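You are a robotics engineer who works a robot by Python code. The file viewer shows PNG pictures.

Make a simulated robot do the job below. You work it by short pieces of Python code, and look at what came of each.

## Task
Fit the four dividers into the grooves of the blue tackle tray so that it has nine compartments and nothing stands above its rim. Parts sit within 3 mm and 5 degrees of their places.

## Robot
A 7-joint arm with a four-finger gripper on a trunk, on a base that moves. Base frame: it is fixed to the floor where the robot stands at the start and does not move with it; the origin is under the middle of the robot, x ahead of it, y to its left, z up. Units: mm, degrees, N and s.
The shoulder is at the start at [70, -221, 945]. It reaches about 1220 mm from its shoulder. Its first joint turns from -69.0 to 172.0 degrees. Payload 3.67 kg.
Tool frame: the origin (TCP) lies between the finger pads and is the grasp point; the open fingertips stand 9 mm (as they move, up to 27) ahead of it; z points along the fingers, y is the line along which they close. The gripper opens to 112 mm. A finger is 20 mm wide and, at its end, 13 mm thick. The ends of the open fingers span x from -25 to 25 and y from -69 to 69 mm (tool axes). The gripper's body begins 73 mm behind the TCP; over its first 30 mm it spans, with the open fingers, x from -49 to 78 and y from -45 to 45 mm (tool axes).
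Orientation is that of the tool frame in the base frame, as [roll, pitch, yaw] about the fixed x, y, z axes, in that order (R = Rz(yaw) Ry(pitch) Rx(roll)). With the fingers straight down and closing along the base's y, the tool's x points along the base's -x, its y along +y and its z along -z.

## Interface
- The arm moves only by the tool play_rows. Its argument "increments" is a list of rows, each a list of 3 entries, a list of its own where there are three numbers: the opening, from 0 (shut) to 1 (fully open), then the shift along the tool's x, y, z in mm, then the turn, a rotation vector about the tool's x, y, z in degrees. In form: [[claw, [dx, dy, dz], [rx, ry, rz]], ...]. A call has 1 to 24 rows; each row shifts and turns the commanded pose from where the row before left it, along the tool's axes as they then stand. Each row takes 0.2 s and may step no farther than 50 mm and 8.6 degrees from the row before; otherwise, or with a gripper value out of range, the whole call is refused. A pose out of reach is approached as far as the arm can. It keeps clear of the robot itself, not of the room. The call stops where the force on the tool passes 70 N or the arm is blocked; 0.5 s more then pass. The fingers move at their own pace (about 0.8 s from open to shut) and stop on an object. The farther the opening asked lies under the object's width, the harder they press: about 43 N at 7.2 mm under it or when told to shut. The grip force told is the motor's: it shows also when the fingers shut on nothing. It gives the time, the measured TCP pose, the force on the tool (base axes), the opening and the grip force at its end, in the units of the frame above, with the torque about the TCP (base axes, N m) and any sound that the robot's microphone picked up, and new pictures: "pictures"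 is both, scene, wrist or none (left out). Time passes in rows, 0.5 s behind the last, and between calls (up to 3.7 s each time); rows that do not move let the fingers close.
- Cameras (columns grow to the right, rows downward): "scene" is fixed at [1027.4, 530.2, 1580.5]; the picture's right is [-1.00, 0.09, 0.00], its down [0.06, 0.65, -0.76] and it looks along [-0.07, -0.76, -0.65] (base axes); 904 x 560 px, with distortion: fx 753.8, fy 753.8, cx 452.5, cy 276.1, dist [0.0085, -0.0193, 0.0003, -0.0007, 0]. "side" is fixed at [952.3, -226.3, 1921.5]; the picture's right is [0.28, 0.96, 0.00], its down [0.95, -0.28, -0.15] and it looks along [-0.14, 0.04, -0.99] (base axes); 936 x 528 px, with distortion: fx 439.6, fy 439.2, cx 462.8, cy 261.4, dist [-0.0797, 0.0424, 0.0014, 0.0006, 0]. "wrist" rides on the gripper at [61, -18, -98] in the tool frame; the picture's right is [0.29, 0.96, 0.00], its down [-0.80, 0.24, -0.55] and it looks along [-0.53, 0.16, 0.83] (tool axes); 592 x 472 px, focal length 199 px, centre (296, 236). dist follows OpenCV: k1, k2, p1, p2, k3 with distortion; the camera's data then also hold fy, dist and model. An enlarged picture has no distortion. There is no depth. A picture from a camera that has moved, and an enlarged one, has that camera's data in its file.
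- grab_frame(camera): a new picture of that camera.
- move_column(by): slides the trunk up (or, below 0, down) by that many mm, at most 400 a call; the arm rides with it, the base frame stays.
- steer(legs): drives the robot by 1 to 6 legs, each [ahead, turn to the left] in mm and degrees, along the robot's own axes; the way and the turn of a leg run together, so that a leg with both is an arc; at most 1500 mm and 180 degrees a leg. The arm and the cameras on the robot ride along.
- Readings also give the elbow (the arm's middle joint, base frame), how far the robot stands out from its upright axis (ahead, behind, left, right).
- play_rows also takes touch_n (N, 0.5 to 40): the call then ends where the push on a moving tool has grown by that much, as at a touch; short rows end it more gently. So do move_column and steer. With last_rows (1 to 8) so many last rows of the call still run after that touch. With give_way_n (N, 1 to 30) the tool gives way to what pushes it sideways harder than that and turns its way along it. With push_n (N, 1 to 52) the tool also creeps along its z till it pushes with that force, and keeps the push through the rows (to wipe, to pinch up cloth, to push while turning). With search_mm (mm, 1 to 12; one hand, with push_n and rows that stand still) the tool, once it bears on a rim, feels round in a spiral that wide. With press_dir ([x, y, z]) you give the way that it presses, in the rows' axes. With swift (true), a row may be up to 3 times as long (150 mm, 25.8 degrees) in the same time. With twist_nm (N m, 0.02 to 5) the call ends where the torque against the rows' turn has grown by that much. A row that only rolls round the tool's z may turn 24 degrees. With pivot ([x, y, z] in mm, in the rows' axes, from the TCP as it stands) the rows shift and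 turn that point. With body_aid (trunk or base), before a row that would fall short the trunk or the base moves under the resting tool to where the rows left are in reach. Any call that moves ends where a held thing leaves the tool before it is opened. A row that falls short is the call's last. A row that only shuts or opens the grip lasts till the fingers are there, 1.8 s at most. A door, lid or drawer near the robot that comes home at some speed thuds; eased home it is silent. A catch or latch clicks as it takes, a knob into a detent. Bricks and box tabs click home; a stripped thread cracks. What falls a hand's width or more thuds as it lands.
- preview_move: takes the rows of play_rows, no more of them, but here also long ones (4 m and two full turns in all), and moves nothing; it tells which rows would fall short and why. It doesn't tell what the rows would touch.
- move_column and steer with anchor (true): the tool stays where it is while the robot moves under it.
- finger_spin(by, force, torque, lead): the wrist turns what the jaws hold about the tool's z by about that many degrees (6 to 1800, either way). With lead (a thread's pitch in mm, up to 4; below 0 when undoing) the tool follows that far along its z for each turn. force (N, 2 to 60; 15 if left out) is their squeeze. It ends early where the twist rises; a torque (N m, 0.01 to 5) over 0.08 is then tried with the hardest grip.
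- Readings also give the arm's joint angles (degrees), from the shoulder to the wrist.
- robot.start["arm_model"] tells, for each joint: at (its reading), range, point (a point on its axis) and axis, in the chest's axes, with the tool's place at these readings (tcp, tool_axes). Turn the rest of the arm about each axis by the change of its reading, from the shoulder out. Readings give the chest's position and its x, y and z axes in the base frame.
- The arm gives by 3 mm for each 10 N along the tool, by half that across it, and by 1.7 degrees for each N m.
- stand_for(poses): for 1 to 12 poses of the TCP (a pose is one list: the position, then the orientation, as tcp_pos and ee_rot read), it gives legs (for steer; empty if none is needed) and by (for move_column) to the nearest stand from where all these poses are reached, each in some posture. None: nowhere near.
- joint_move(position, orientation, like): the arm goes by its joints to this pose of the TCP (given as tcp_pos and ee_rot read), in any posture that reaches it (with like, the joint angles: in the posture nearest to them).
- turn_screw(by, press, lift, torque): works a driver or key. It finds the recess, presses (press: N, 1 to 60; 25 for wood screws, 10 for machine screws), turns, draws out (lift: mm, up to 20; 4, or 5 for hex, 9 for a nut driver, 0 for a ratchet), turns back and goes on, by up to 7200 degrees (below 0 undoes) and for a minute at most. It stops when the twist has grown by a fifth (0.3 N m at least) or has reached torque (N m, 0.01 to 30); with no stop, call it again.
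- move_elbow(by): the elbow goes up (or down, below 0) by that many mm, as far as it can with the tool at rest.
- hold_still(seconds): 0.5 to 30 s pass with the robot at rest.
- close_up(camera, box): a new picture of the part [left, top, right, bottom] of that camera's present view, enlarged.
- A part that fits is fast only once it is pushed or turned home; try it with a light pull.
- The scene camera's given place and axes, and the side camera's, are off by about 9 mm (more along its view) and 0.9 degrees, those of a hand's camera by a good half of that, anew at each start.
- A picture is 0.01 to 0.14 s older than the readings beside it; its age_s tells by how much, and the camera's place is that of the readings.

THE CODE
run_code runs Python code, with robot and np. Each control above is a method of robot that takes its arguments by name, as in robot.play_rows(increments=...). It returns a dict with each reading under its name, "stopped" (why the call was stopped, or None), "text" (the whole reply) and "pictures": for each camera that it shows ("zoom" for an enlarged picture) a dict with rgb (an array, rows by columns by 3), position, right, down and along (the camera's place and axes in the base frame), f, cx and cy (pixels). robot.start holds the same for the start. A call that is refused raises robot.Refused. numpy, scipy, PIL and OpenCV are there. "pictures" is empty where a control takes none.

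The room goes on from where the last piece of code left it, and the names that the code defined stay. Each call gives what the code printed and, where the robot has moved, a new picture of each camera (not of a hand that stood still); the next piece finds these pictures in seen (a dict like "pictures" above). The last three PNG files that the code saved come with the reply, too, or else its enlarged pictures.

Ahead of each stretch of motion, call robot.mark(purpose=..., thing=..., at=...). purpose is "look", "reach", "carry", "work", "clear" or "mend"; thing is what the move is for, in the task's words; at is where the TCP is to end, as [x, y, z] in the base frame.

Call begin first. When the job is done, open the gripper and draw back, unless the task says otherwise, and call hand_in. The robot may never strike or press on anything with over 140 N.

Request:
begin()

```text
The code runs in /workdir/runs/start0.
time: 0.0
tcp_pos: [548.9, -421.4, 1104.0]
ee_rot: [180.0, -0.1, 180.0]
ft_force: [0.3, 0.0, 0.3]
ft_torque: [0.02, 0.0, 0.0]
opening: 112.1
finger_force: 0.0
joint angles: [169.6, -13.4, -36.9, 108.7, 17.8, -71.7, -41.4]
elbow: [190.0, -123.1, 1441.3]
trunk travel left (down, up): [-393.0, 447.0]
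robot x, y, heading: [-1.4, 3.4, 0.3]
stands out: [612.0, 280.0, 300.0, 501.0]
chest position: [-0.4, -1.4, 944.7]
chest axes: [[1.0, 0.0, -0.0001], [0.0, 1.0, 0.0003], [0.0001, -0.0003, 1.0]]
at 0 s; pictures: scene, wrist, side
```

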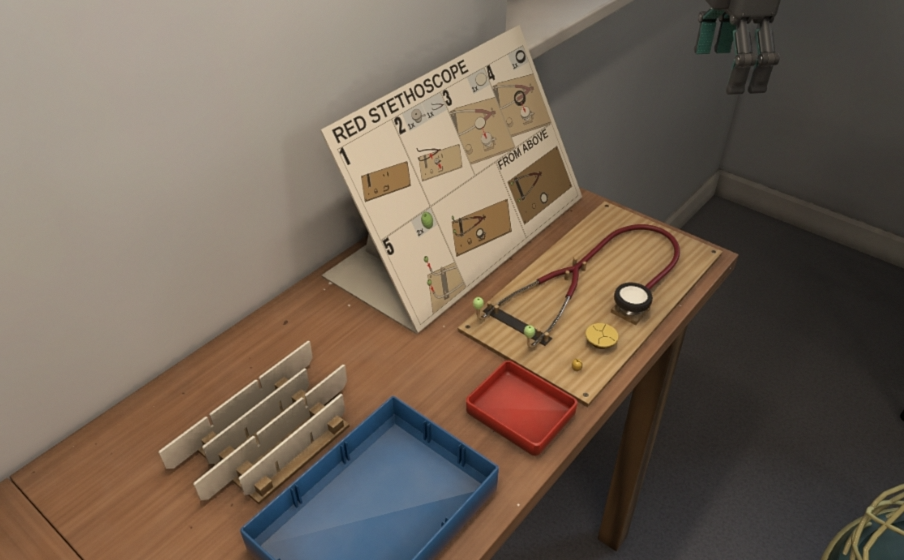

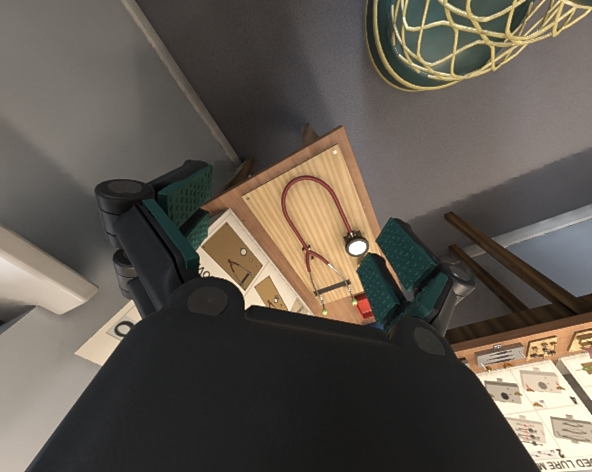

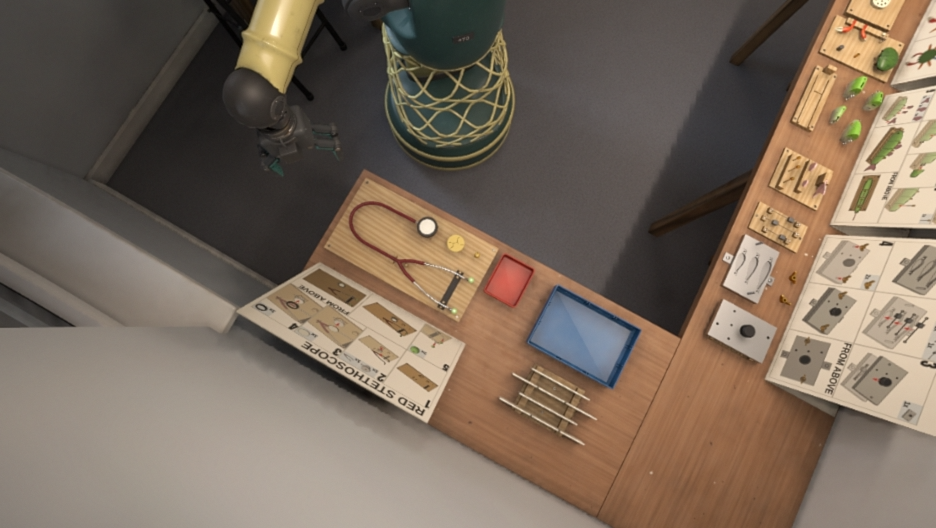

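```python
print(robot.start.keys())
print(robot.start['arm_model'])
for k,v in robot.start['pictures'].items():
    print(k,{a:b for a,b in v.items() if a!='rgb'})
from PIL import Image
z1=robot.close_up(camera='scene',box=[140,320,380,520])
z2=robot.close_up(camera='side',box=[480,350,620,460])
z3=robot.close_up(camera='side',box=[515,275,655,400])
for i,z in enumerate([z1,z2,z3]):
    p=z['pictures']['zoom']; print({a:b for a,b in p.items() if a!='rgb'},p['rgb'].shape)
    Image.fromarray(p['rgb']).save(f'z{i}.png')
```

```text
dict_keys(['stopped', 'text', 'time', 'tcp_pos', 'ee_rot', 'ft_force', 'ft_torque', 'opening', 'finger_force', 'joint angles', 'elbow', 'trunk travel left (down, up)', 'robot x, y, heading', 'stands out', 'chest position', 'chest axes', 'pictures', 'arm_model'])
{'at': [169.6, -13.4, -36.89, 108.68, 17.83, -71.72, -41.36], 'range': [[-66.0, 170.0], [-23.0, 147.0], [-147.0, 147.0], [2.0, 144.0], [-164.0, 164.0], [-115.0, 115.0], [-172.0, 172.0]], 'point': [[69.9, -135.9, 0.1], [69.9, -221.2, 0.2], [97.3, -185.0, 149.4], [190.9, -121.9, 497.4], [315.9, -217.0, 482.3], [548.6, -421.9, 380.1], [548.6, -421.9, 325.1]], 'axis': [[0.0, -1.0, 0.0003], [0.9836, -0.0001, -0.1805], [0.1756, 0.2321, 0.9567], [0.557, 0.7779, -0.2909], [0.7128, -0.6276, -0.3132], [-0.6608, -0.7506, 0.0002], [0.0001, -0.0004, -1.0]], 'slides': [False, False, False, False, False, False, False], 'tcp': [548.6, -422.0, 158.6], 'tool_axes': [[-1.0, 0.0001, -0.0001], [0.0001, 1.0, -0.0004], [0.0001, -0.0004, -1.0]]}
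scene {'position': array([1027.4,  530.2, 1580.5]), 'right': array([-0.9958,  0.0912,  0.    ]), 'down': array([ 0.0594,  0.6487, -0.7587]), 'along': array([-0.0692, -0.7555, -0.6515]), 'f': 753.8, 'cx': 452.5, 'cy': 276.1, 'fy': 753.8, 'dist': array([ 0.0085, -0.0193,  0.0003, -0.0007,  0.    ]), 'model': 'radial', 'age_s': 0.037}
wrist {'position': array([ 487.9, -440.4, 1200.4]), 'right': array([-0.2888,  0.9574,  0.0013]), 'down': array([0.7979, 0.2399, 0.5531]), 'along': array([ 0.5292,  0.1609, -0.8331]), 'f': 199.4, 'cx': 296.0, 'cy': 236.0, 'age_s': 0.046}
side {'position': array([ 952.3, -226.3, 1921.5]), 'right': array([0.2799, 0.96  , 0.    ]), 'down': array([ 0.9495, -0.2769, -0.1474]), 'along': array([-0.1415,  0.0413, -0.9891]), 'f': 439.6, 'cx': 462.8, 'cy': 261.4, 'fy': 439.2, 'dist': array([-0.0797,  0.0424,  0.0014,  0.0006,  0.    ]), 'model': 'radial', 'age_s': 0.018}
{'position': array([1027.4,  530.2, 1580.5]), 'right': array([-0.9958,  0.0912,  0.    ]), 'down': array([ 0.0594,  0.6487, -0.7587]), 'along': array([-0.0692, -0.7555, -0.6515]), 'f': 2128.4, 'cx': 994.5, 'cy': -123.7, 'age_s': 0.037} (564, 904, 3)
{'position': array([ 952.3, -226.3, 1921.5]), 'right': array([0.2799, 0.96  , 0.    ]), 'down': array([ 0.9495, -0.2769, -0.1474]), 'along': array([-0.1415,  0.0413, -0.9891]), 'f': 2028.9, 'cx': 58.0, 'cy': -410.2, 'age_s': 0.018} (526, 936, 3)
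{'position': array([ 952.3, -226.3, 1921.5]), 'right': array([0.2799, 0.96  , 0.    ]), 'down': array([ 0.9495, -0.2769, -0.1474]), 'along': array([-0.1415,  0.0413, -0.9891]), 'f': 1812.1, 'cx': -43.2, 'cy': -56.3, 'age_s': 0.018} (526, 936, 3)
at 0 s; pictures: z0.png, z1.png, z2.png
```

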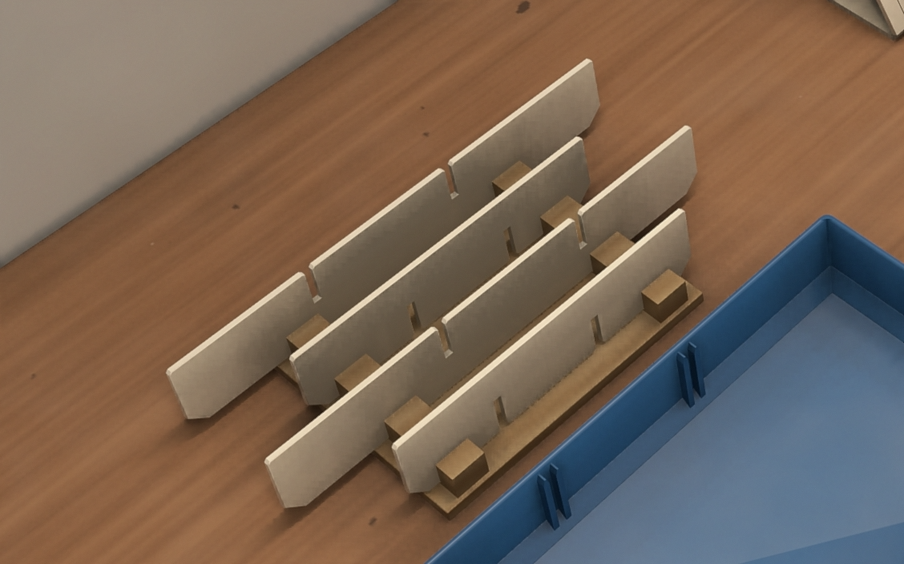

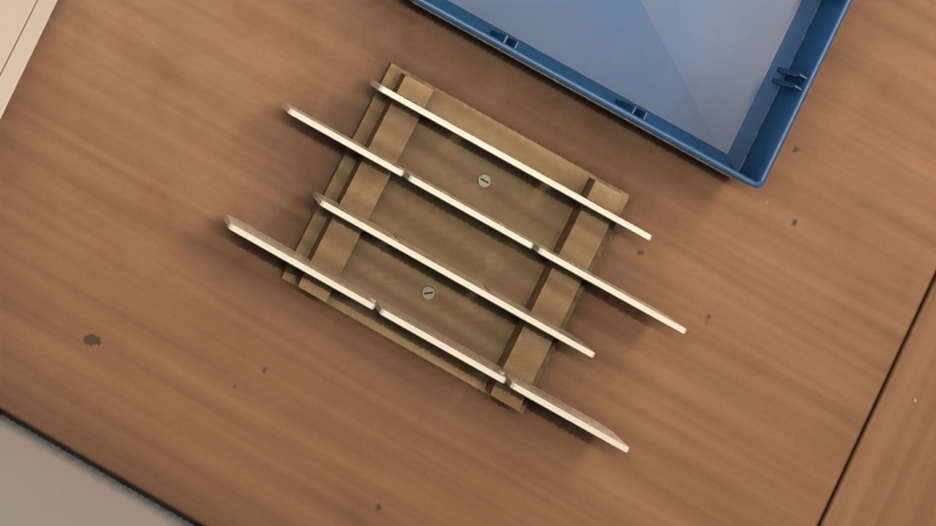

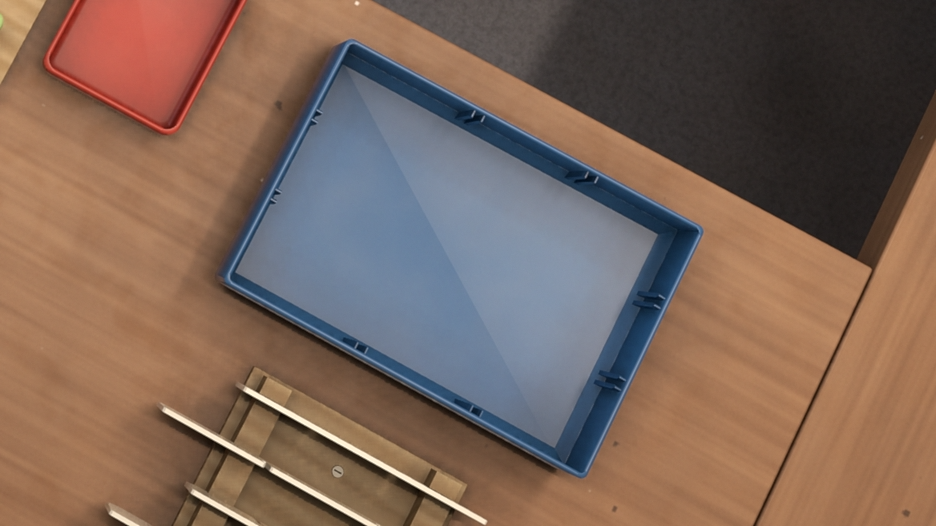

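```python
Z={}
def zoom(cam,box,name):
    z=robot.close_up(camera=cam,box=box); p=z['pictures']['zoom']; Z[name]=p
    Image.fromarray(p['rgb']).save(name+'.png'); print(name,p['rgb'].shape,p['f'],p['cx'],p['cy']); return p
Z['s_rack']=z1['pictures']['zoom'];Z['t_rack']=z2['pictures']['zoom'];Z['t_tray']=z3['pictures']['zoom']
zoom('scene',[230,385,510,560],'s_tray')
zoom('scene',[330,385,480,480],'s_tray2')
zoom('side',[520,280,648,392],'t_tray2')
```

```text
s_tray (564, 904, 3) 2433.5 717.7 -351.3
s_tray2 (564, 904, 3) 4476.6 733.5 -646.1
t_tray2 (526, 936, 3) 2024.3 -97.6 -86.0
at 0 s; pictures: s_tray.png, s_tray2.png, t_tray2.png
```

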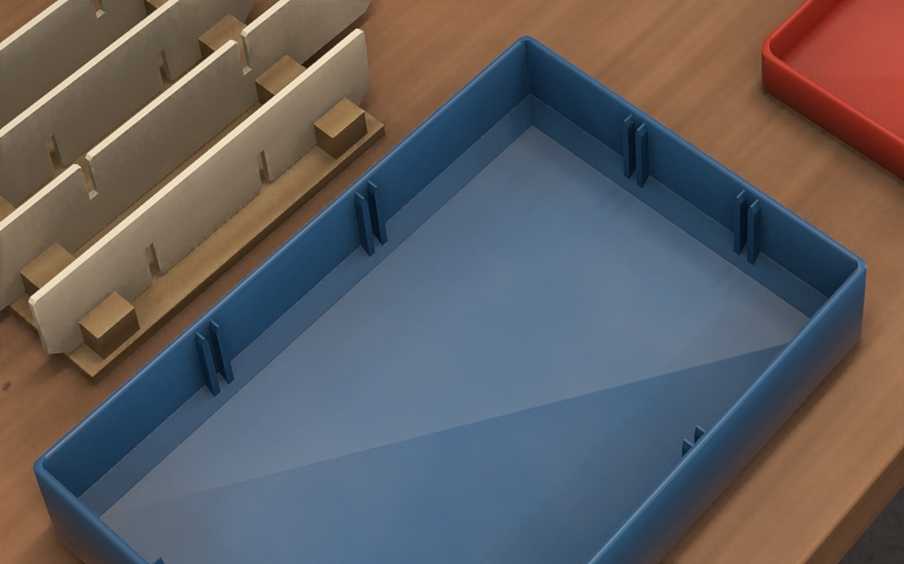

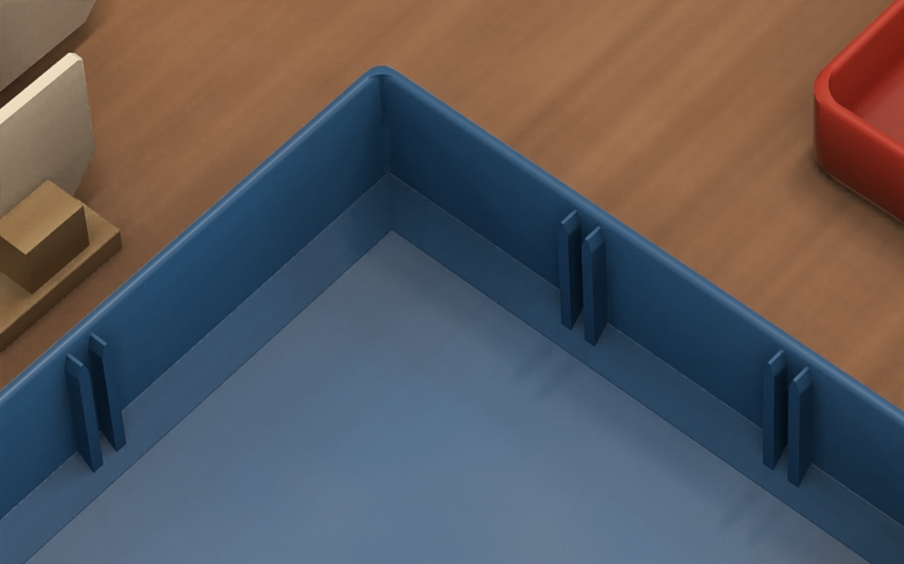

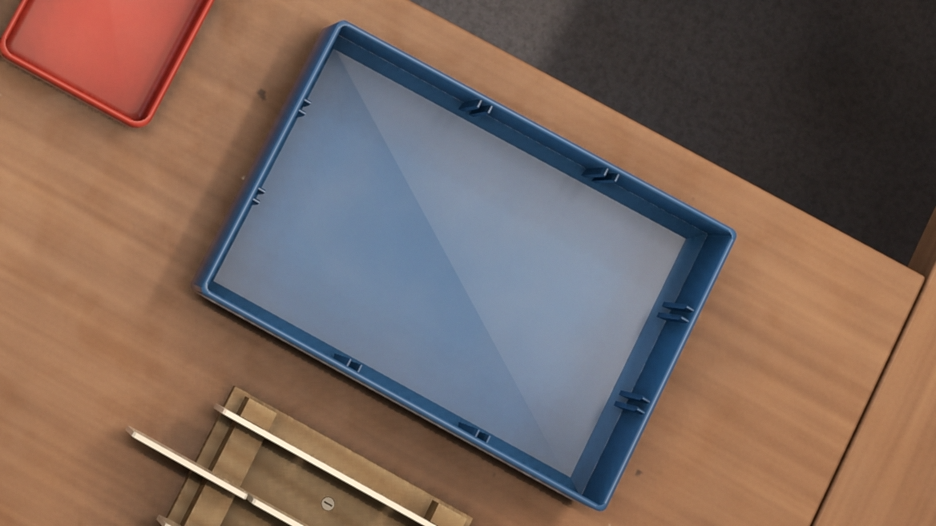

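```python
np.set_printoptions(precision=2,suppress=True,linewidth=160)
def ray(p,uv):
    d=p['along']+p['right']*(uv[0]-p['cx'])/p['f']+p['down']*(uv[1]-p['cy'])/p.get('fy',p['f'])
    return np.array(p['position'],float),d/np.linalg.norm(d)
def tri(obs):
    A=np.zeros((3,3));b=np.zeros(3);rs=[]
    for p,uv in obs:
        o,d=ray(p,uv);M=np.eye(3)-np.outer(d,d);A+=M;b+=M@o;rs.append((o,M))
    x=np.linalg.solve(A,b);return x,[float(np.linalg.norm(M@(x-o))) for o,M in rs]
def proj(p,X):
    v=np.asarray(X,float)-p['position'];z=v@p['along']
    return np.stack([p['cx']+p['f']*(v@p['right'])/z,p['cy']+p['f']*(v@p['down'])/z],-1)
def onz(p,uv,z):
    o,d=ray(p,uv);return o+d*(z-o[2])/d[2]
C={'D':(('s_tray',(526,39)),('t_tray2',(201,289))),'A':(('s_tray',(864,265)),('t_tray2',(341,23))),'C':(('s_tray',(38,467)),('t_tray2',(603,507))),
'L1a':(('s_rack',(168,372)),('t_rack',(627,450))),'L1b':(('s_rack',(590,60)),('t_rack',(229,226))),
'S1a':(('s_rack',(291,358)),('t_rack',(593,354))),'S1b':(('s_rack',(580,139)),('t_rack',(321,203))),
'L2a':(('s_rack',(266,461)),('t_rack',(685,330))),'L2b':(('s_rack',(689,127)),('t_rack',(289,110))),
'S2a':(('s_rack',(393,446)),('t_rack',(650,237))),'S2b':(('s_rack',(682,210)),('t_rack',(379,88)))}
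P={}
for k,v in C.items():
    P[k],e=tri([(Z[n],uv) for n,uv in v]);print(k,P[k],np.round(e,1))
for k in ['L1','S1','L2','S2']:
    d=P[k+'a']-P[k+'b'];print(k,np.linalg.norm(d),np.degrees(np.arctan2(d[1],d[0])),(P[k+'a']+P[k+'b'])/2)
for a,b in ['CD','AD']:
    d=P[a]-P[b];print(a,b,np.linalg.norm(d),np.degrees(np.arctan2(d[1],d[0])))
print(onz(Z['t_tray2'],(734,233),P['A'][2]))
```

```text
D [1038.44  -88.3   853.6 ] [6.6 6.6]
A [924.65  24.62 851.85] [4.3 4.3]
C [1203.14   77.9   850.42] [8.3 8.3]
L1a [1307.22  -29.    854.49] [9.9 9.9]
L1b [1145.13 -189.93  858.85] [8.1 8.1]
S1a [1258.22  -31.19  855.11] [9.6 9.6]
S1b [1147.57 -141.67  856.91] [8. 8.]
L2a [1260.58   17.42  853.93] [9.6 9.6]
L2b [1098.54 -143.93  857.82] [7.6 7.6]
S2a [1212.04   14.68  853.77] [9. 9.]
S2b [1101.08  -96.23  855.97] [7.4 7.4]
L1 228.44824034299558 44.79408841309604 [1226.18 -109.46  856.67]
S1 156.37858507507264 44.95599732449373 [1202.89  -86.43  856.01]
L2 228.70376117796968 44.877981161586646 [1179.56  -63.25  855.88]
S2 156.90138157488389 44.986079063257385 [1156.56  -40.78  854.87]
C D 234.00684515953594 45.26035271333567
A D 160.3234730435988 135.2196740106629
[1082.38  187.94  851.85]
at 0 s; pictures: none, as the robot has not moved
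```

```python
import cv2,time
SZ={'scene':(904,560),'side':(936,528),'wrist':(592,472)}
def mosaic(cam,box,s=6):
    W,H=SZ[cam];tw,th=W/s,H/s
    l,t,r,b=box
    nx=max(1,int(np.ceil((r-l-tw)/(tw*0.85)))+1);ny=max(1,int(np.ceil((b-t-th)/(th*0.85)))+1)
    xs=np.linspace(l,r-tw,nx) if nx>1 else [min(max((l+r-tw)/2,0),W-tw)]
    ys=np.linspace(t,b-th,ny) if ny>1 else [min(max((t+b-th)/2,0),H-th)]
    T=[robot.close_up(camera=cam,box=[float(x),float(y),float(x+tw),float(y+th)])['pictures']['zoom'] for y in ys for x in xs]
    f=float(np.mean([p['f'] for p in T]))
    x0=min(-p['cx']/p['f'] for p in T);x1=max((p['rgb'].shape[1]-1-p['cx'])/p['f'] for p in T)
    y0=min(-p['cy']/p['f'] for p in T);y1=max((p['rgb'].shape[0]-1-p['cy'])/p['f'] for p in T)
    cx,cy=-x0*f,-y0*f;w,h=int((x1-x0)*f),int((y1-y0)*f)
    acc=np.zeros((h,w,3),np.float32);wt=np.zeros((h,w),np.float32)
    for p in T:
        k=f/p['f'];M=np.array([[k,0,cx-k*p['cx']],[0,k,cy-k*p['cy']]])
        hh,ww=p['rgb'].shape[:2]
        m=np.minimum.outer(np.minimum(np.arange(hh),np.arange(hh)[::-1]),np.minimum(np.arange(ww),np.arange(ww)[::-1])).astype(np.float32);m=np.clip(m-1,0,30)
        mw=cv2.warpAffine(m,M,(w,h));acc+=cv2.warpAffine(p['rgb'].astype(np.float32),M,(w,h),flags=cv2.INTER_CUBIC)*mw[...,None];wt+=mw
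    q={k:T[0][k] for k in ['position','right','down','along']};q.update(f=f,cx=cx,cy=cy,cam=cam,rgb=np.clip(acc/np.maximum(wt,1e-6)[...,None],0,255).astype(np.uint8))
    return q
t0=time.time()
Z['S0']=mosaic('scene',[140,325,600,560]);Z['T0']=mosaic('side',[470,245,660,455])
print(time.time()-t0,Z['S0']['rgb'].shape,Z['T0']['rgb'].shape)
Image.fromarray(Z['S0']['rgb']).save('S0.png');Image.fromarray(Z['T0']['rgb']).save('T0.png')
def und(p,uv):
    K=np.array([[p['f'],0,p['cx']],[0,p['fy'],p['cy']],[0,0,1]])
    return cv2.undistortPoints(np.array([[uv]],float),K,p['dist'],P=K)[0,0]
sp=robot.start['pictures']
for n,a,b in [('sign top near',(322,130),(428,422)),('sign top far',(520,27),(236,312)),('sign bot near',(418,332),(465,344)),('table corner',(738,256),(365,170))]:
    X,e=tri([(sp['scene'],und(sp['scene'],a)),(sp['side'],und(sp['side'],b))]);print(n,X,np.round(e,1),'u,v',(X[0]+X[1])/2**.5,(X[0]-X[1])/2**.5)
for n,b,z in [('inner corner',(680,337),820),('t2',(835,0),820),('leg',(650,232),0),('leg',(733,62),0)]:
    X=onz(sp['side'],und(sp['side'],b),z);print(n,X,'u,v',(X[0]+X[1])/2**.5,(X[0]-X[1])/2**.5)
```

```text
31.598352670669556 (1413, 2758, 3) (1249, 1151, 3)
sign top near [1108.28 -335.92 1091.98] [7.6 7.6] u,v 546.1412648993818 1021.202288147582
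sign top far [ 809.1  -634.32 1095.2 ] [2.7 2.7] u,v 123.58917869686465 1020.6501425253654
sign bot near [1000.55 -233.3   820.47] [6.2 6.2] u,v 542.5303096487002 872.4603222169629
table corner [ 487.88 -359.54  819.71] [0.3 0.3] u,v 90.74649909937143 599.2178422480927
inner corner [1131.78  290.08  820.  ] u,v 1005.4018608523722 595.1717404775072
t2 [ 358.82 1068.51  820.  ] u,v 1009.2764931915501 -501.83078647595255
leg [784.69 704.72   0.  ] u,v 1053.1726269847784 56.541793454642395
leg [  94.49 1407.54    0.  ] u,v 1062.0979052061823 -928.4656354383958
at 0 s; pictures: T0.png
```

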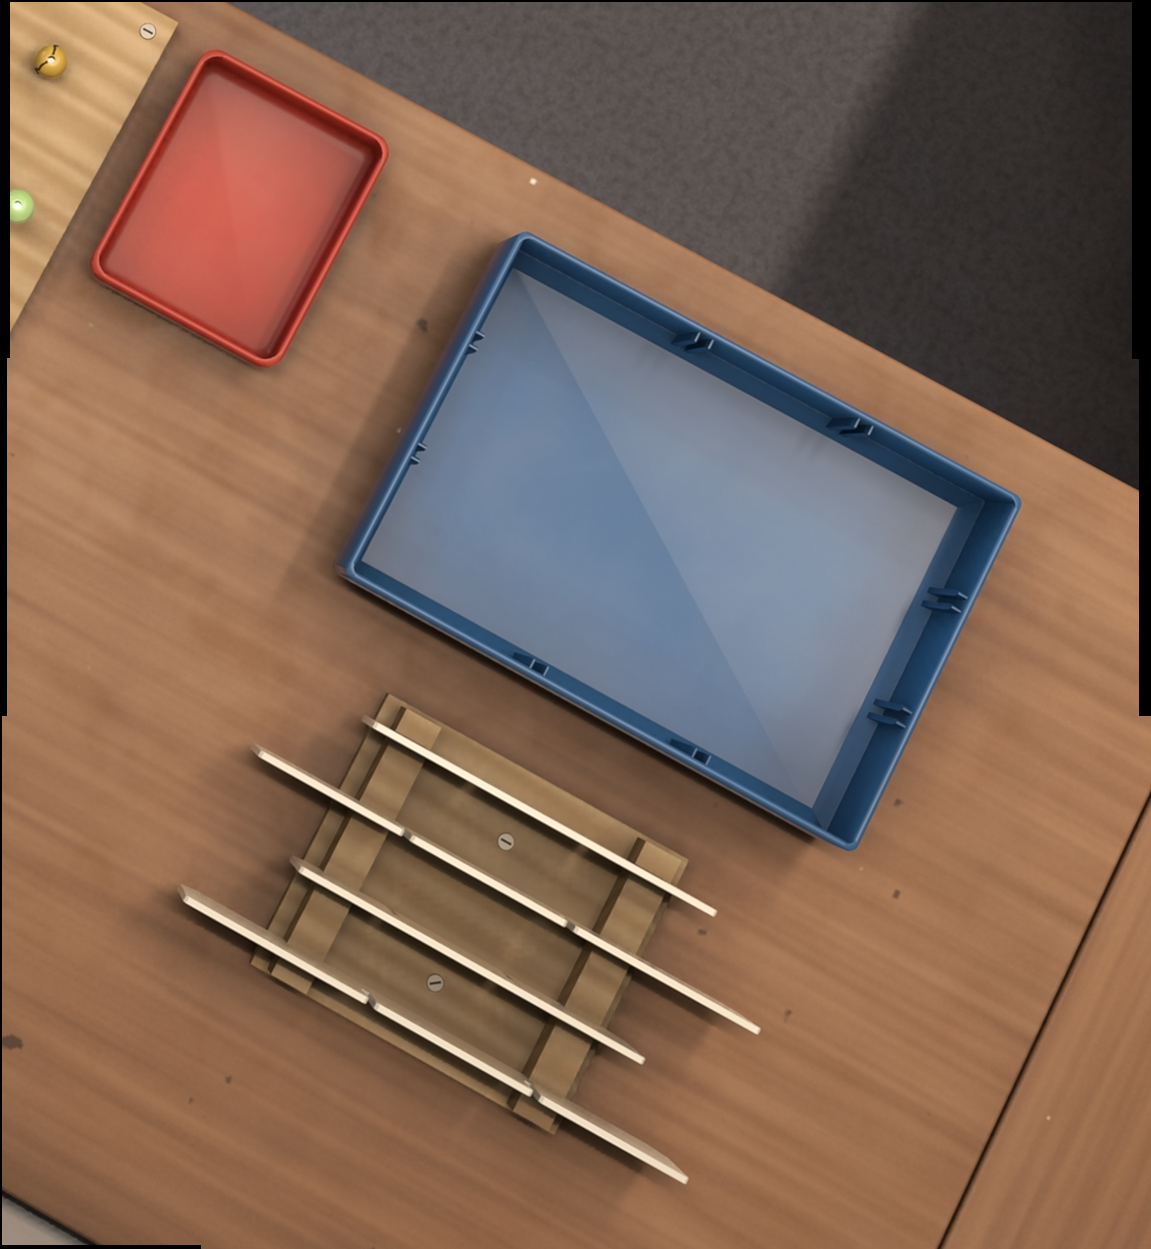

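```python
Z['Sg0']=mosaic('scene',[665,0,815,93]);Z['Tg0']=mosaic('side',[220,95,376,183])
Z['Sb0']=mosaic('scene',[440,190,750,410],4);Z['Tb0']=mosaic('side',[315,165,510,330])
Z['W0']=mosaic('wrist',[190,110,410,330],4)
Image.fromarray(Z['Sg0']['rgb']).save('a.png');Image.fromarray(Z['Tg0']['rgb']).save('b.png');Image.fromarray(Z['W0']['rgb']).save('c.png')
```

```text
at 0 s; pictures: a.png, b.png, c.png
```

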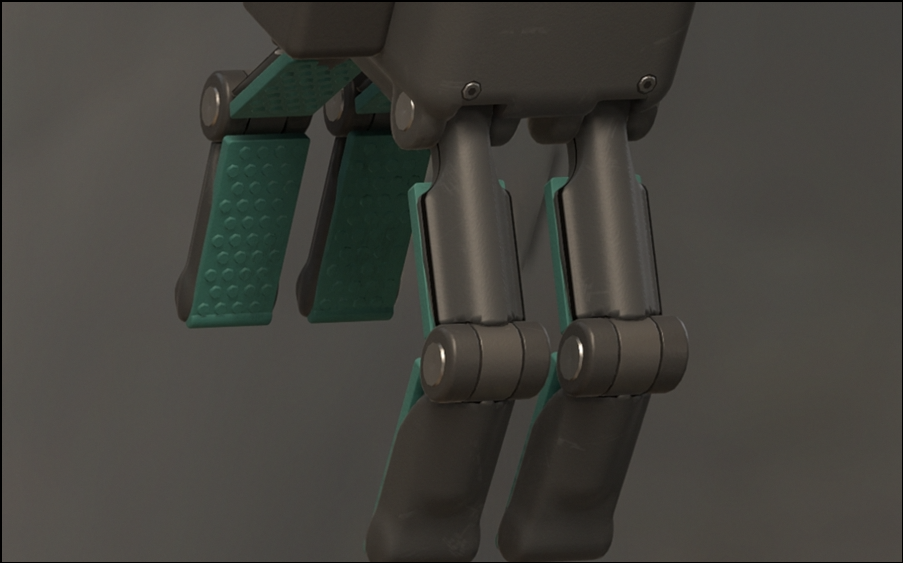

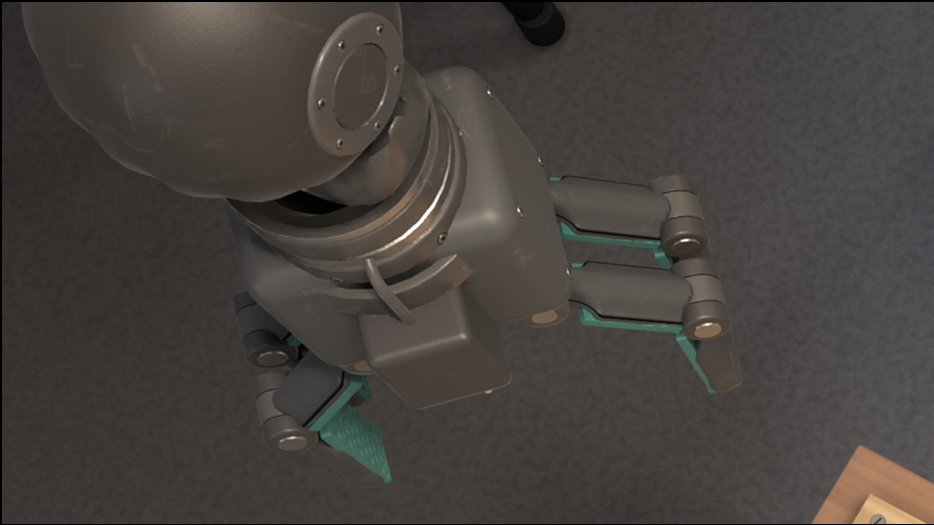

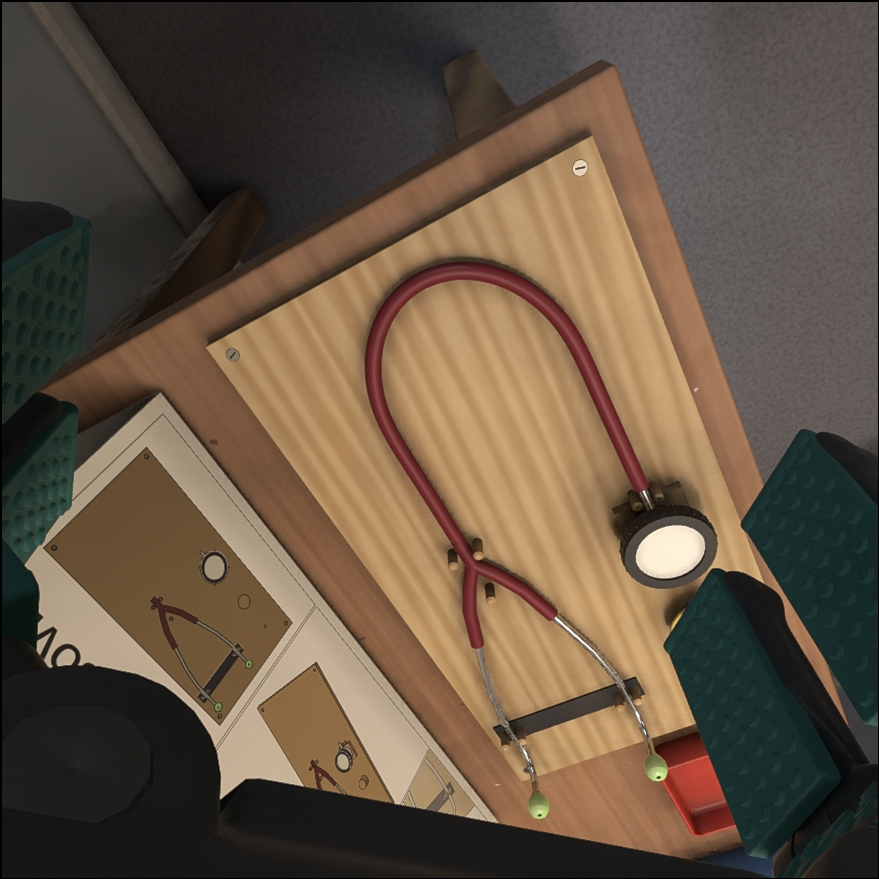

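View /workdir/runs/start0/S0.png

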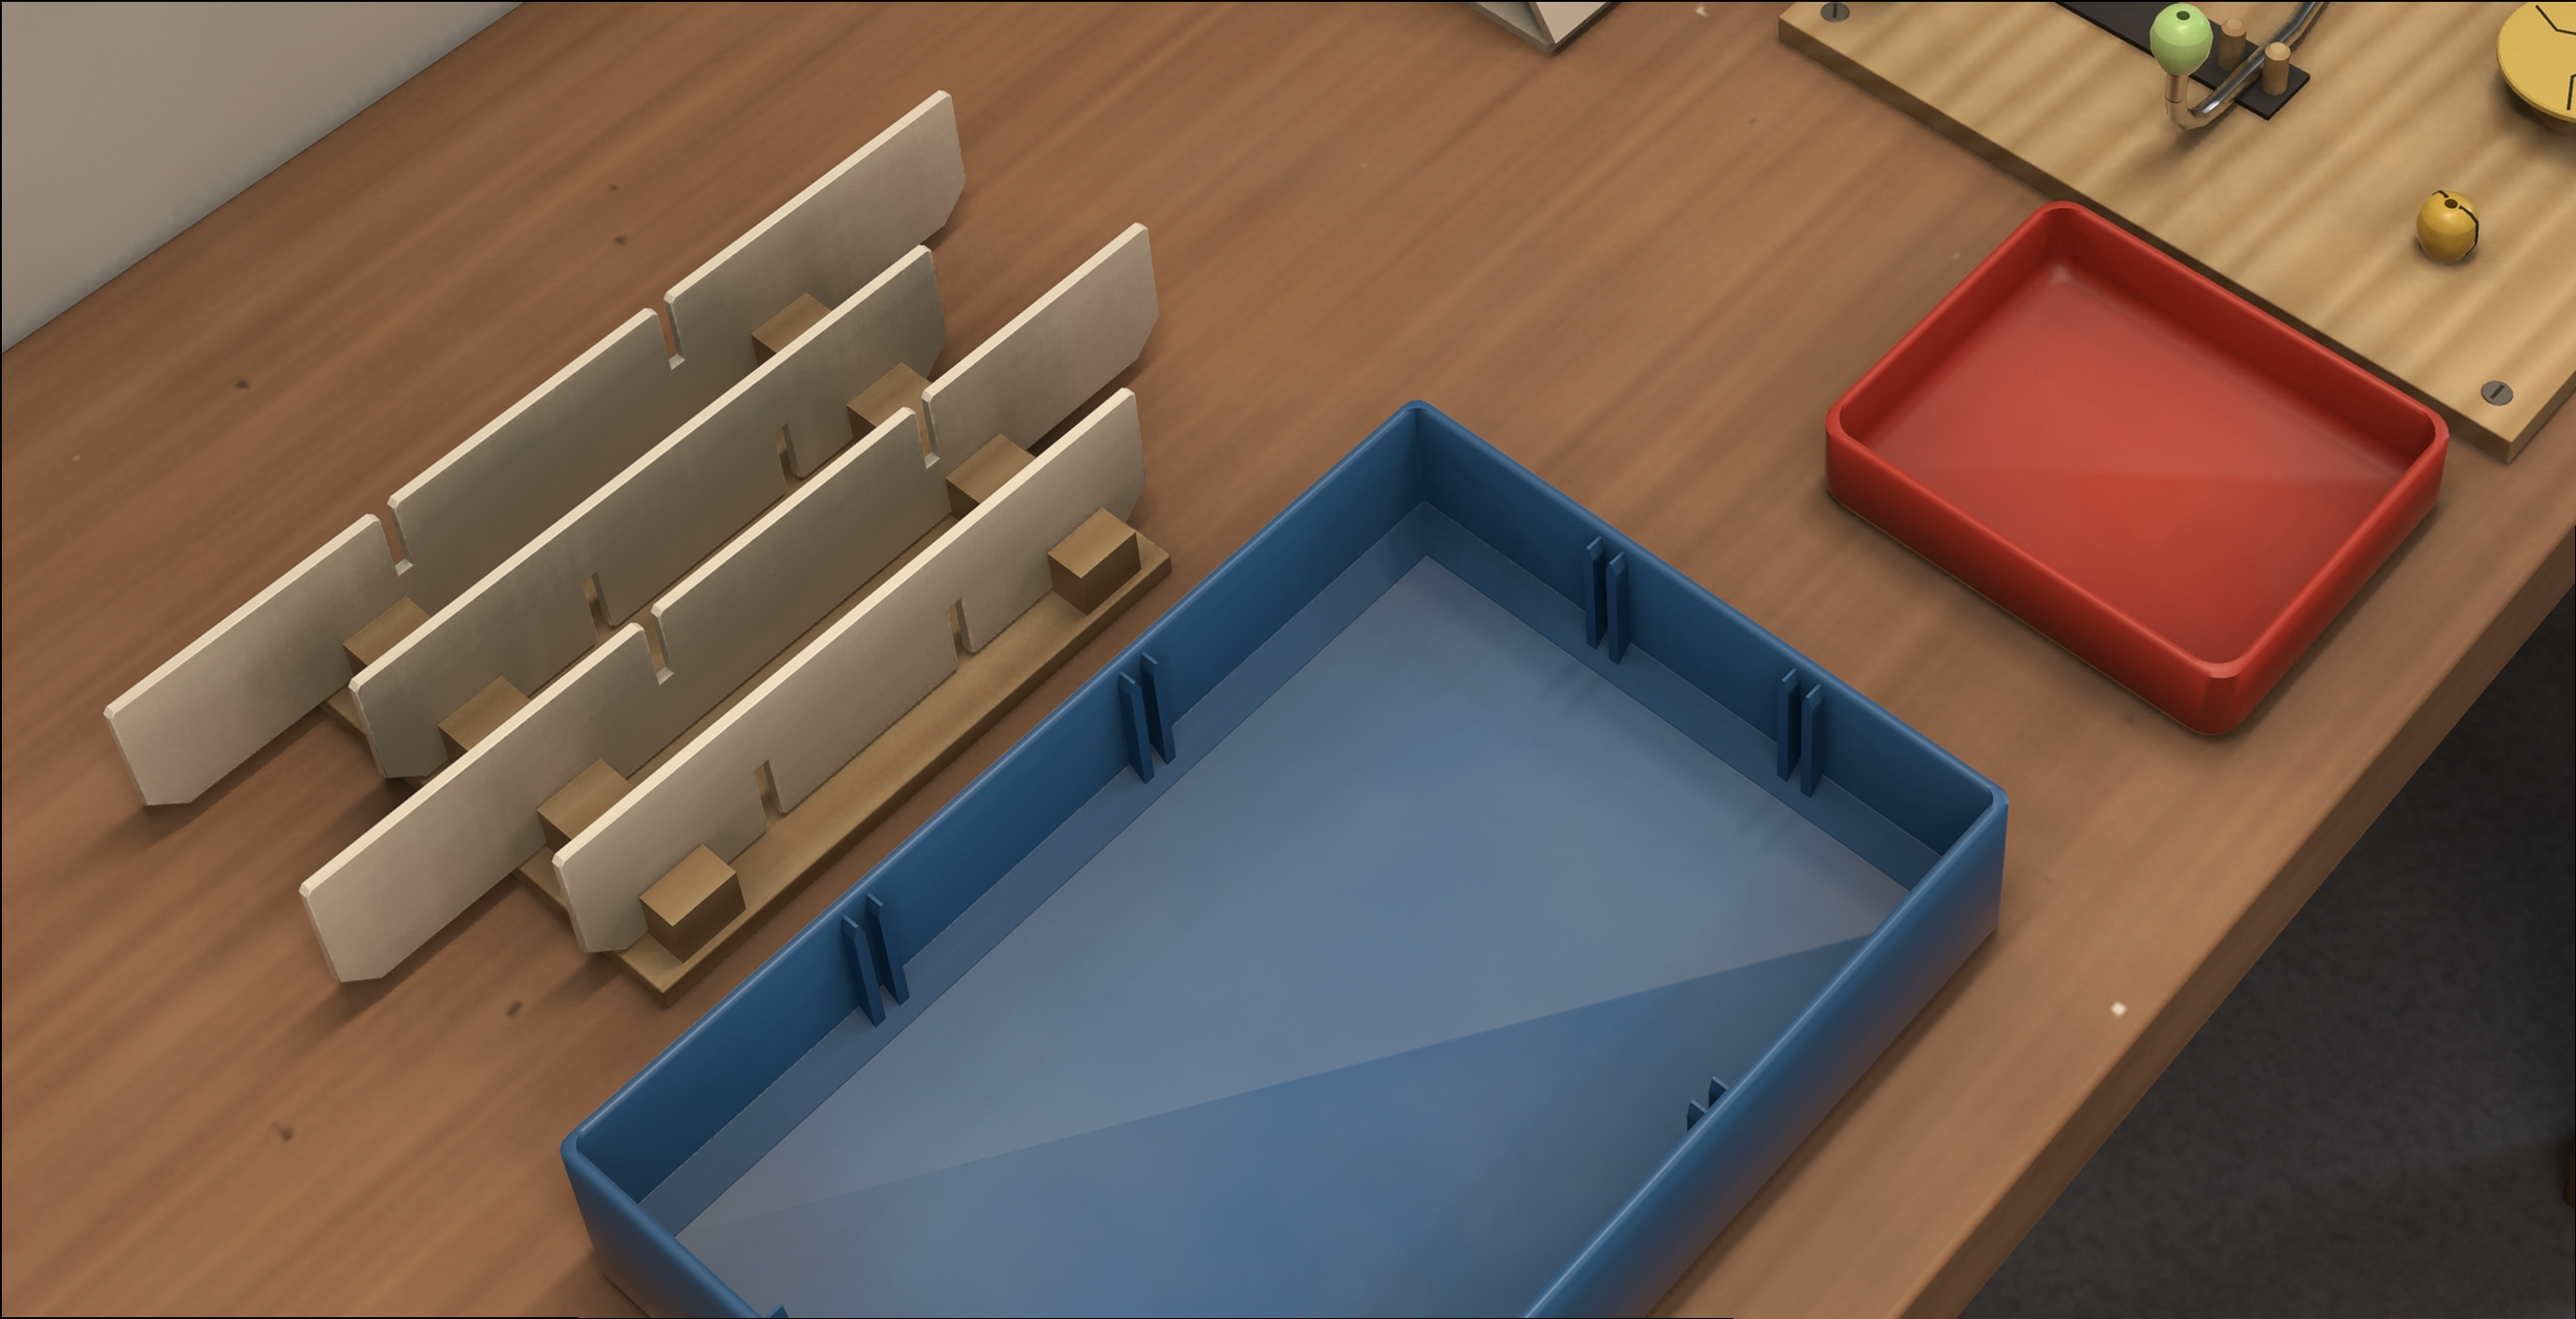

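```python
Image.fromarray(Z['Sb0']['rgb']).save('a.png');Image.fromarray(Z['Tb0']['rgb']).save('b.png')
print(Z['Sb0']['rgb'].shape,Z['Tb0']['rgb'].shape)
r=robot.grab_frame(camera='wrist');print(r['text']);print({a:b for a,b in r['pictures']['wrist'].items() if a!='rgb'});print(Z['W0']['position'])
```

```text
(882, 1238, 3) (987, 1171, 3)
taken
{'position': array([ 487.9, -440.4, 1200.4]), 'right': array([-0.29,  0.96,  0.  ]), 'down': array([0.8 , 0.24, 0.55]), 'along': array([ 0.53,  0.16, -0.83]), 'f': 199.4, 'cx': 296.0, 'cy': 236.0, 'age_s': 0.046}
[ 487.9 -440.4 1200.4]
at 0 s; pictures: a.png, b.png
```

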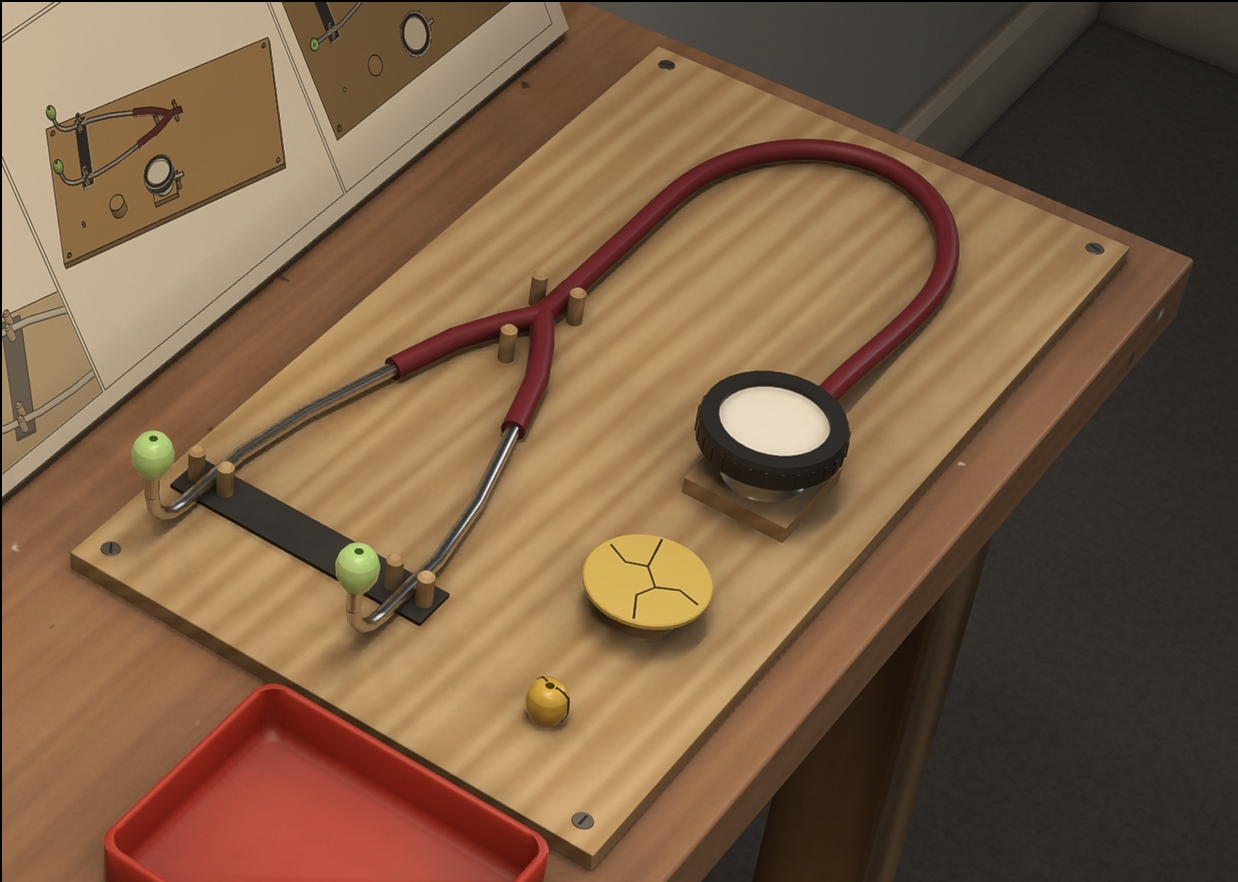

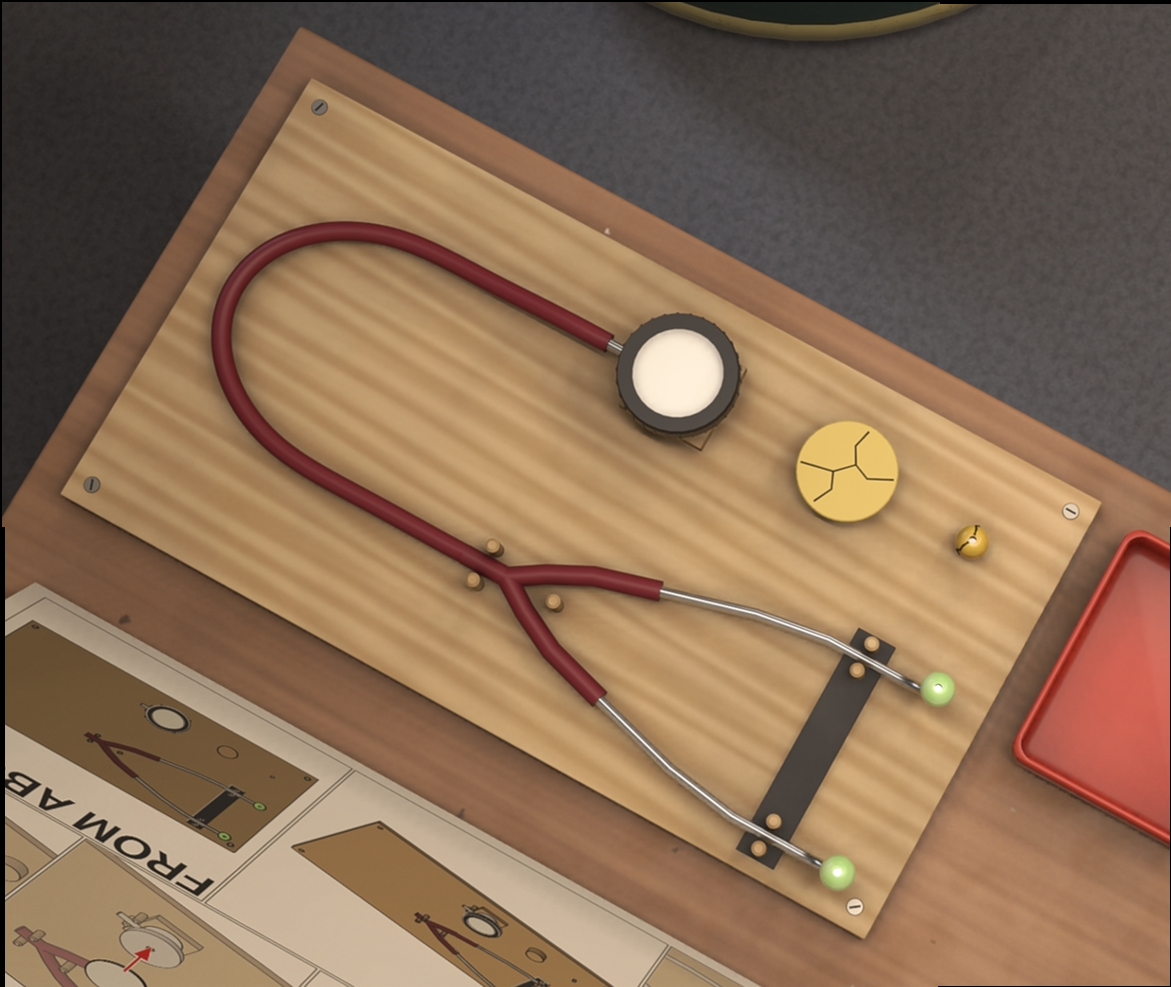

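```python
R0=robot.start
robot.mark(purpose='reach',thing='long divider',at=[1068,12,1104])
r=robot.steer(legs=[[400,30]]);print(r['text']);R1=r
```

```text
time: 2.8
tcp_pos: [1070.0, 14.2, 1102.8]
ee_rot: [-180.0, 0.0, -149.9]
ft_force: [0.0, -0.1, -0.5]
ft_torque: [0.0, 0.0, -0.03]
opening: 112.1
finger_force: 0.1
joint angles: [169.6, -13.4, -36.9, 108.7, 17.8, -71.7, -41.3]
elbow: [608.0, 92.3, 1440.9]
trunk travel left (down, up): [-393.0, 447.0]
robot x, y, heading: [383.6, 107.5, 30.6]
stands out: [613.0, 280.0, 300.0, 501.0]
chest position: [383.3, 103.0, 946.1]
chest axes: [[0.8646, 0.5025, -0.0004], [-0.5025, 0.8646, 0.0002], [0.0004, 0.0, 1.0]]
at 3 s; pictures: scene, wrist, side
```

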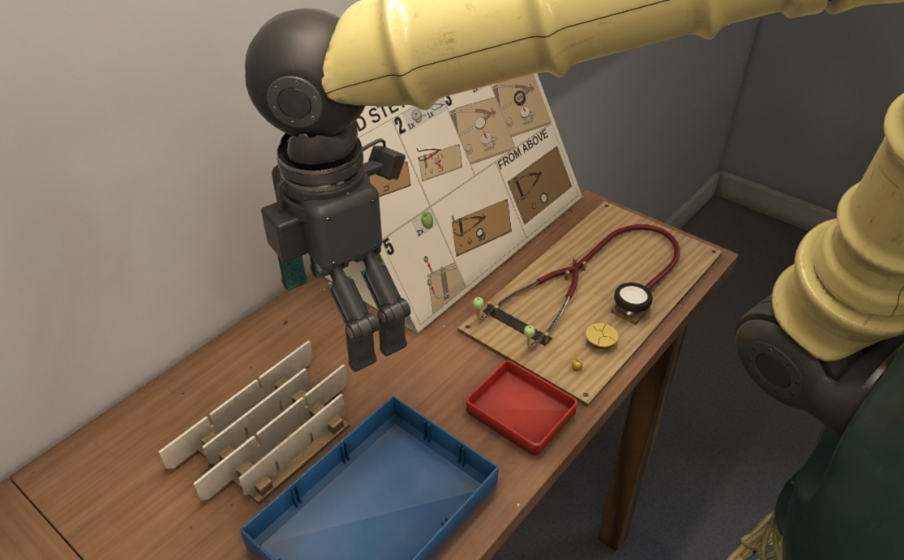

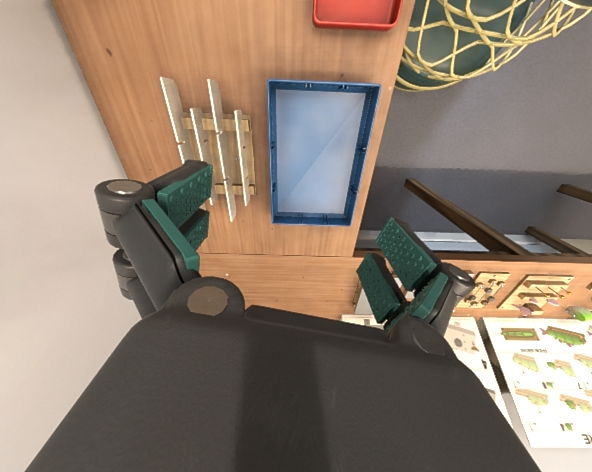

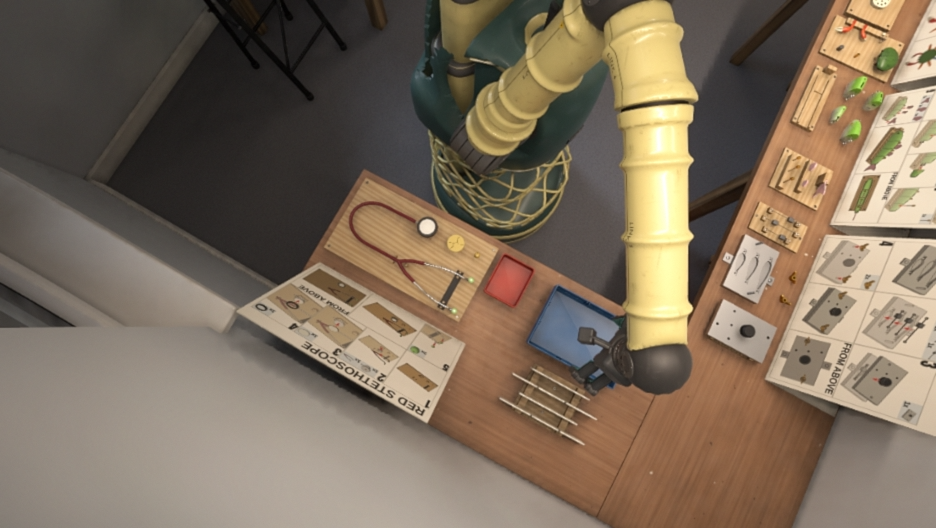

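```python
Z['W1']=mosaic('wrist',[90,10,420,290],5)
Z['Sg1']=mosaic('scene',[258,170,412,375],6)
Z['Tg1']=mosaic('side',[545,315,701,403],6)
for n,f in [('W1','a'),('Sg1','b'),('Tg1','c')]:
    Image.fromarray(Z[n]['rgb']).save(f+'.png');print(Z[n]['rgb'].shape)
```

```text
(1399, 1649, 3)
(1233, 923, 3)
(525, 935, 3)
at 3 s; pictures: a.png, b.png, c.png
```

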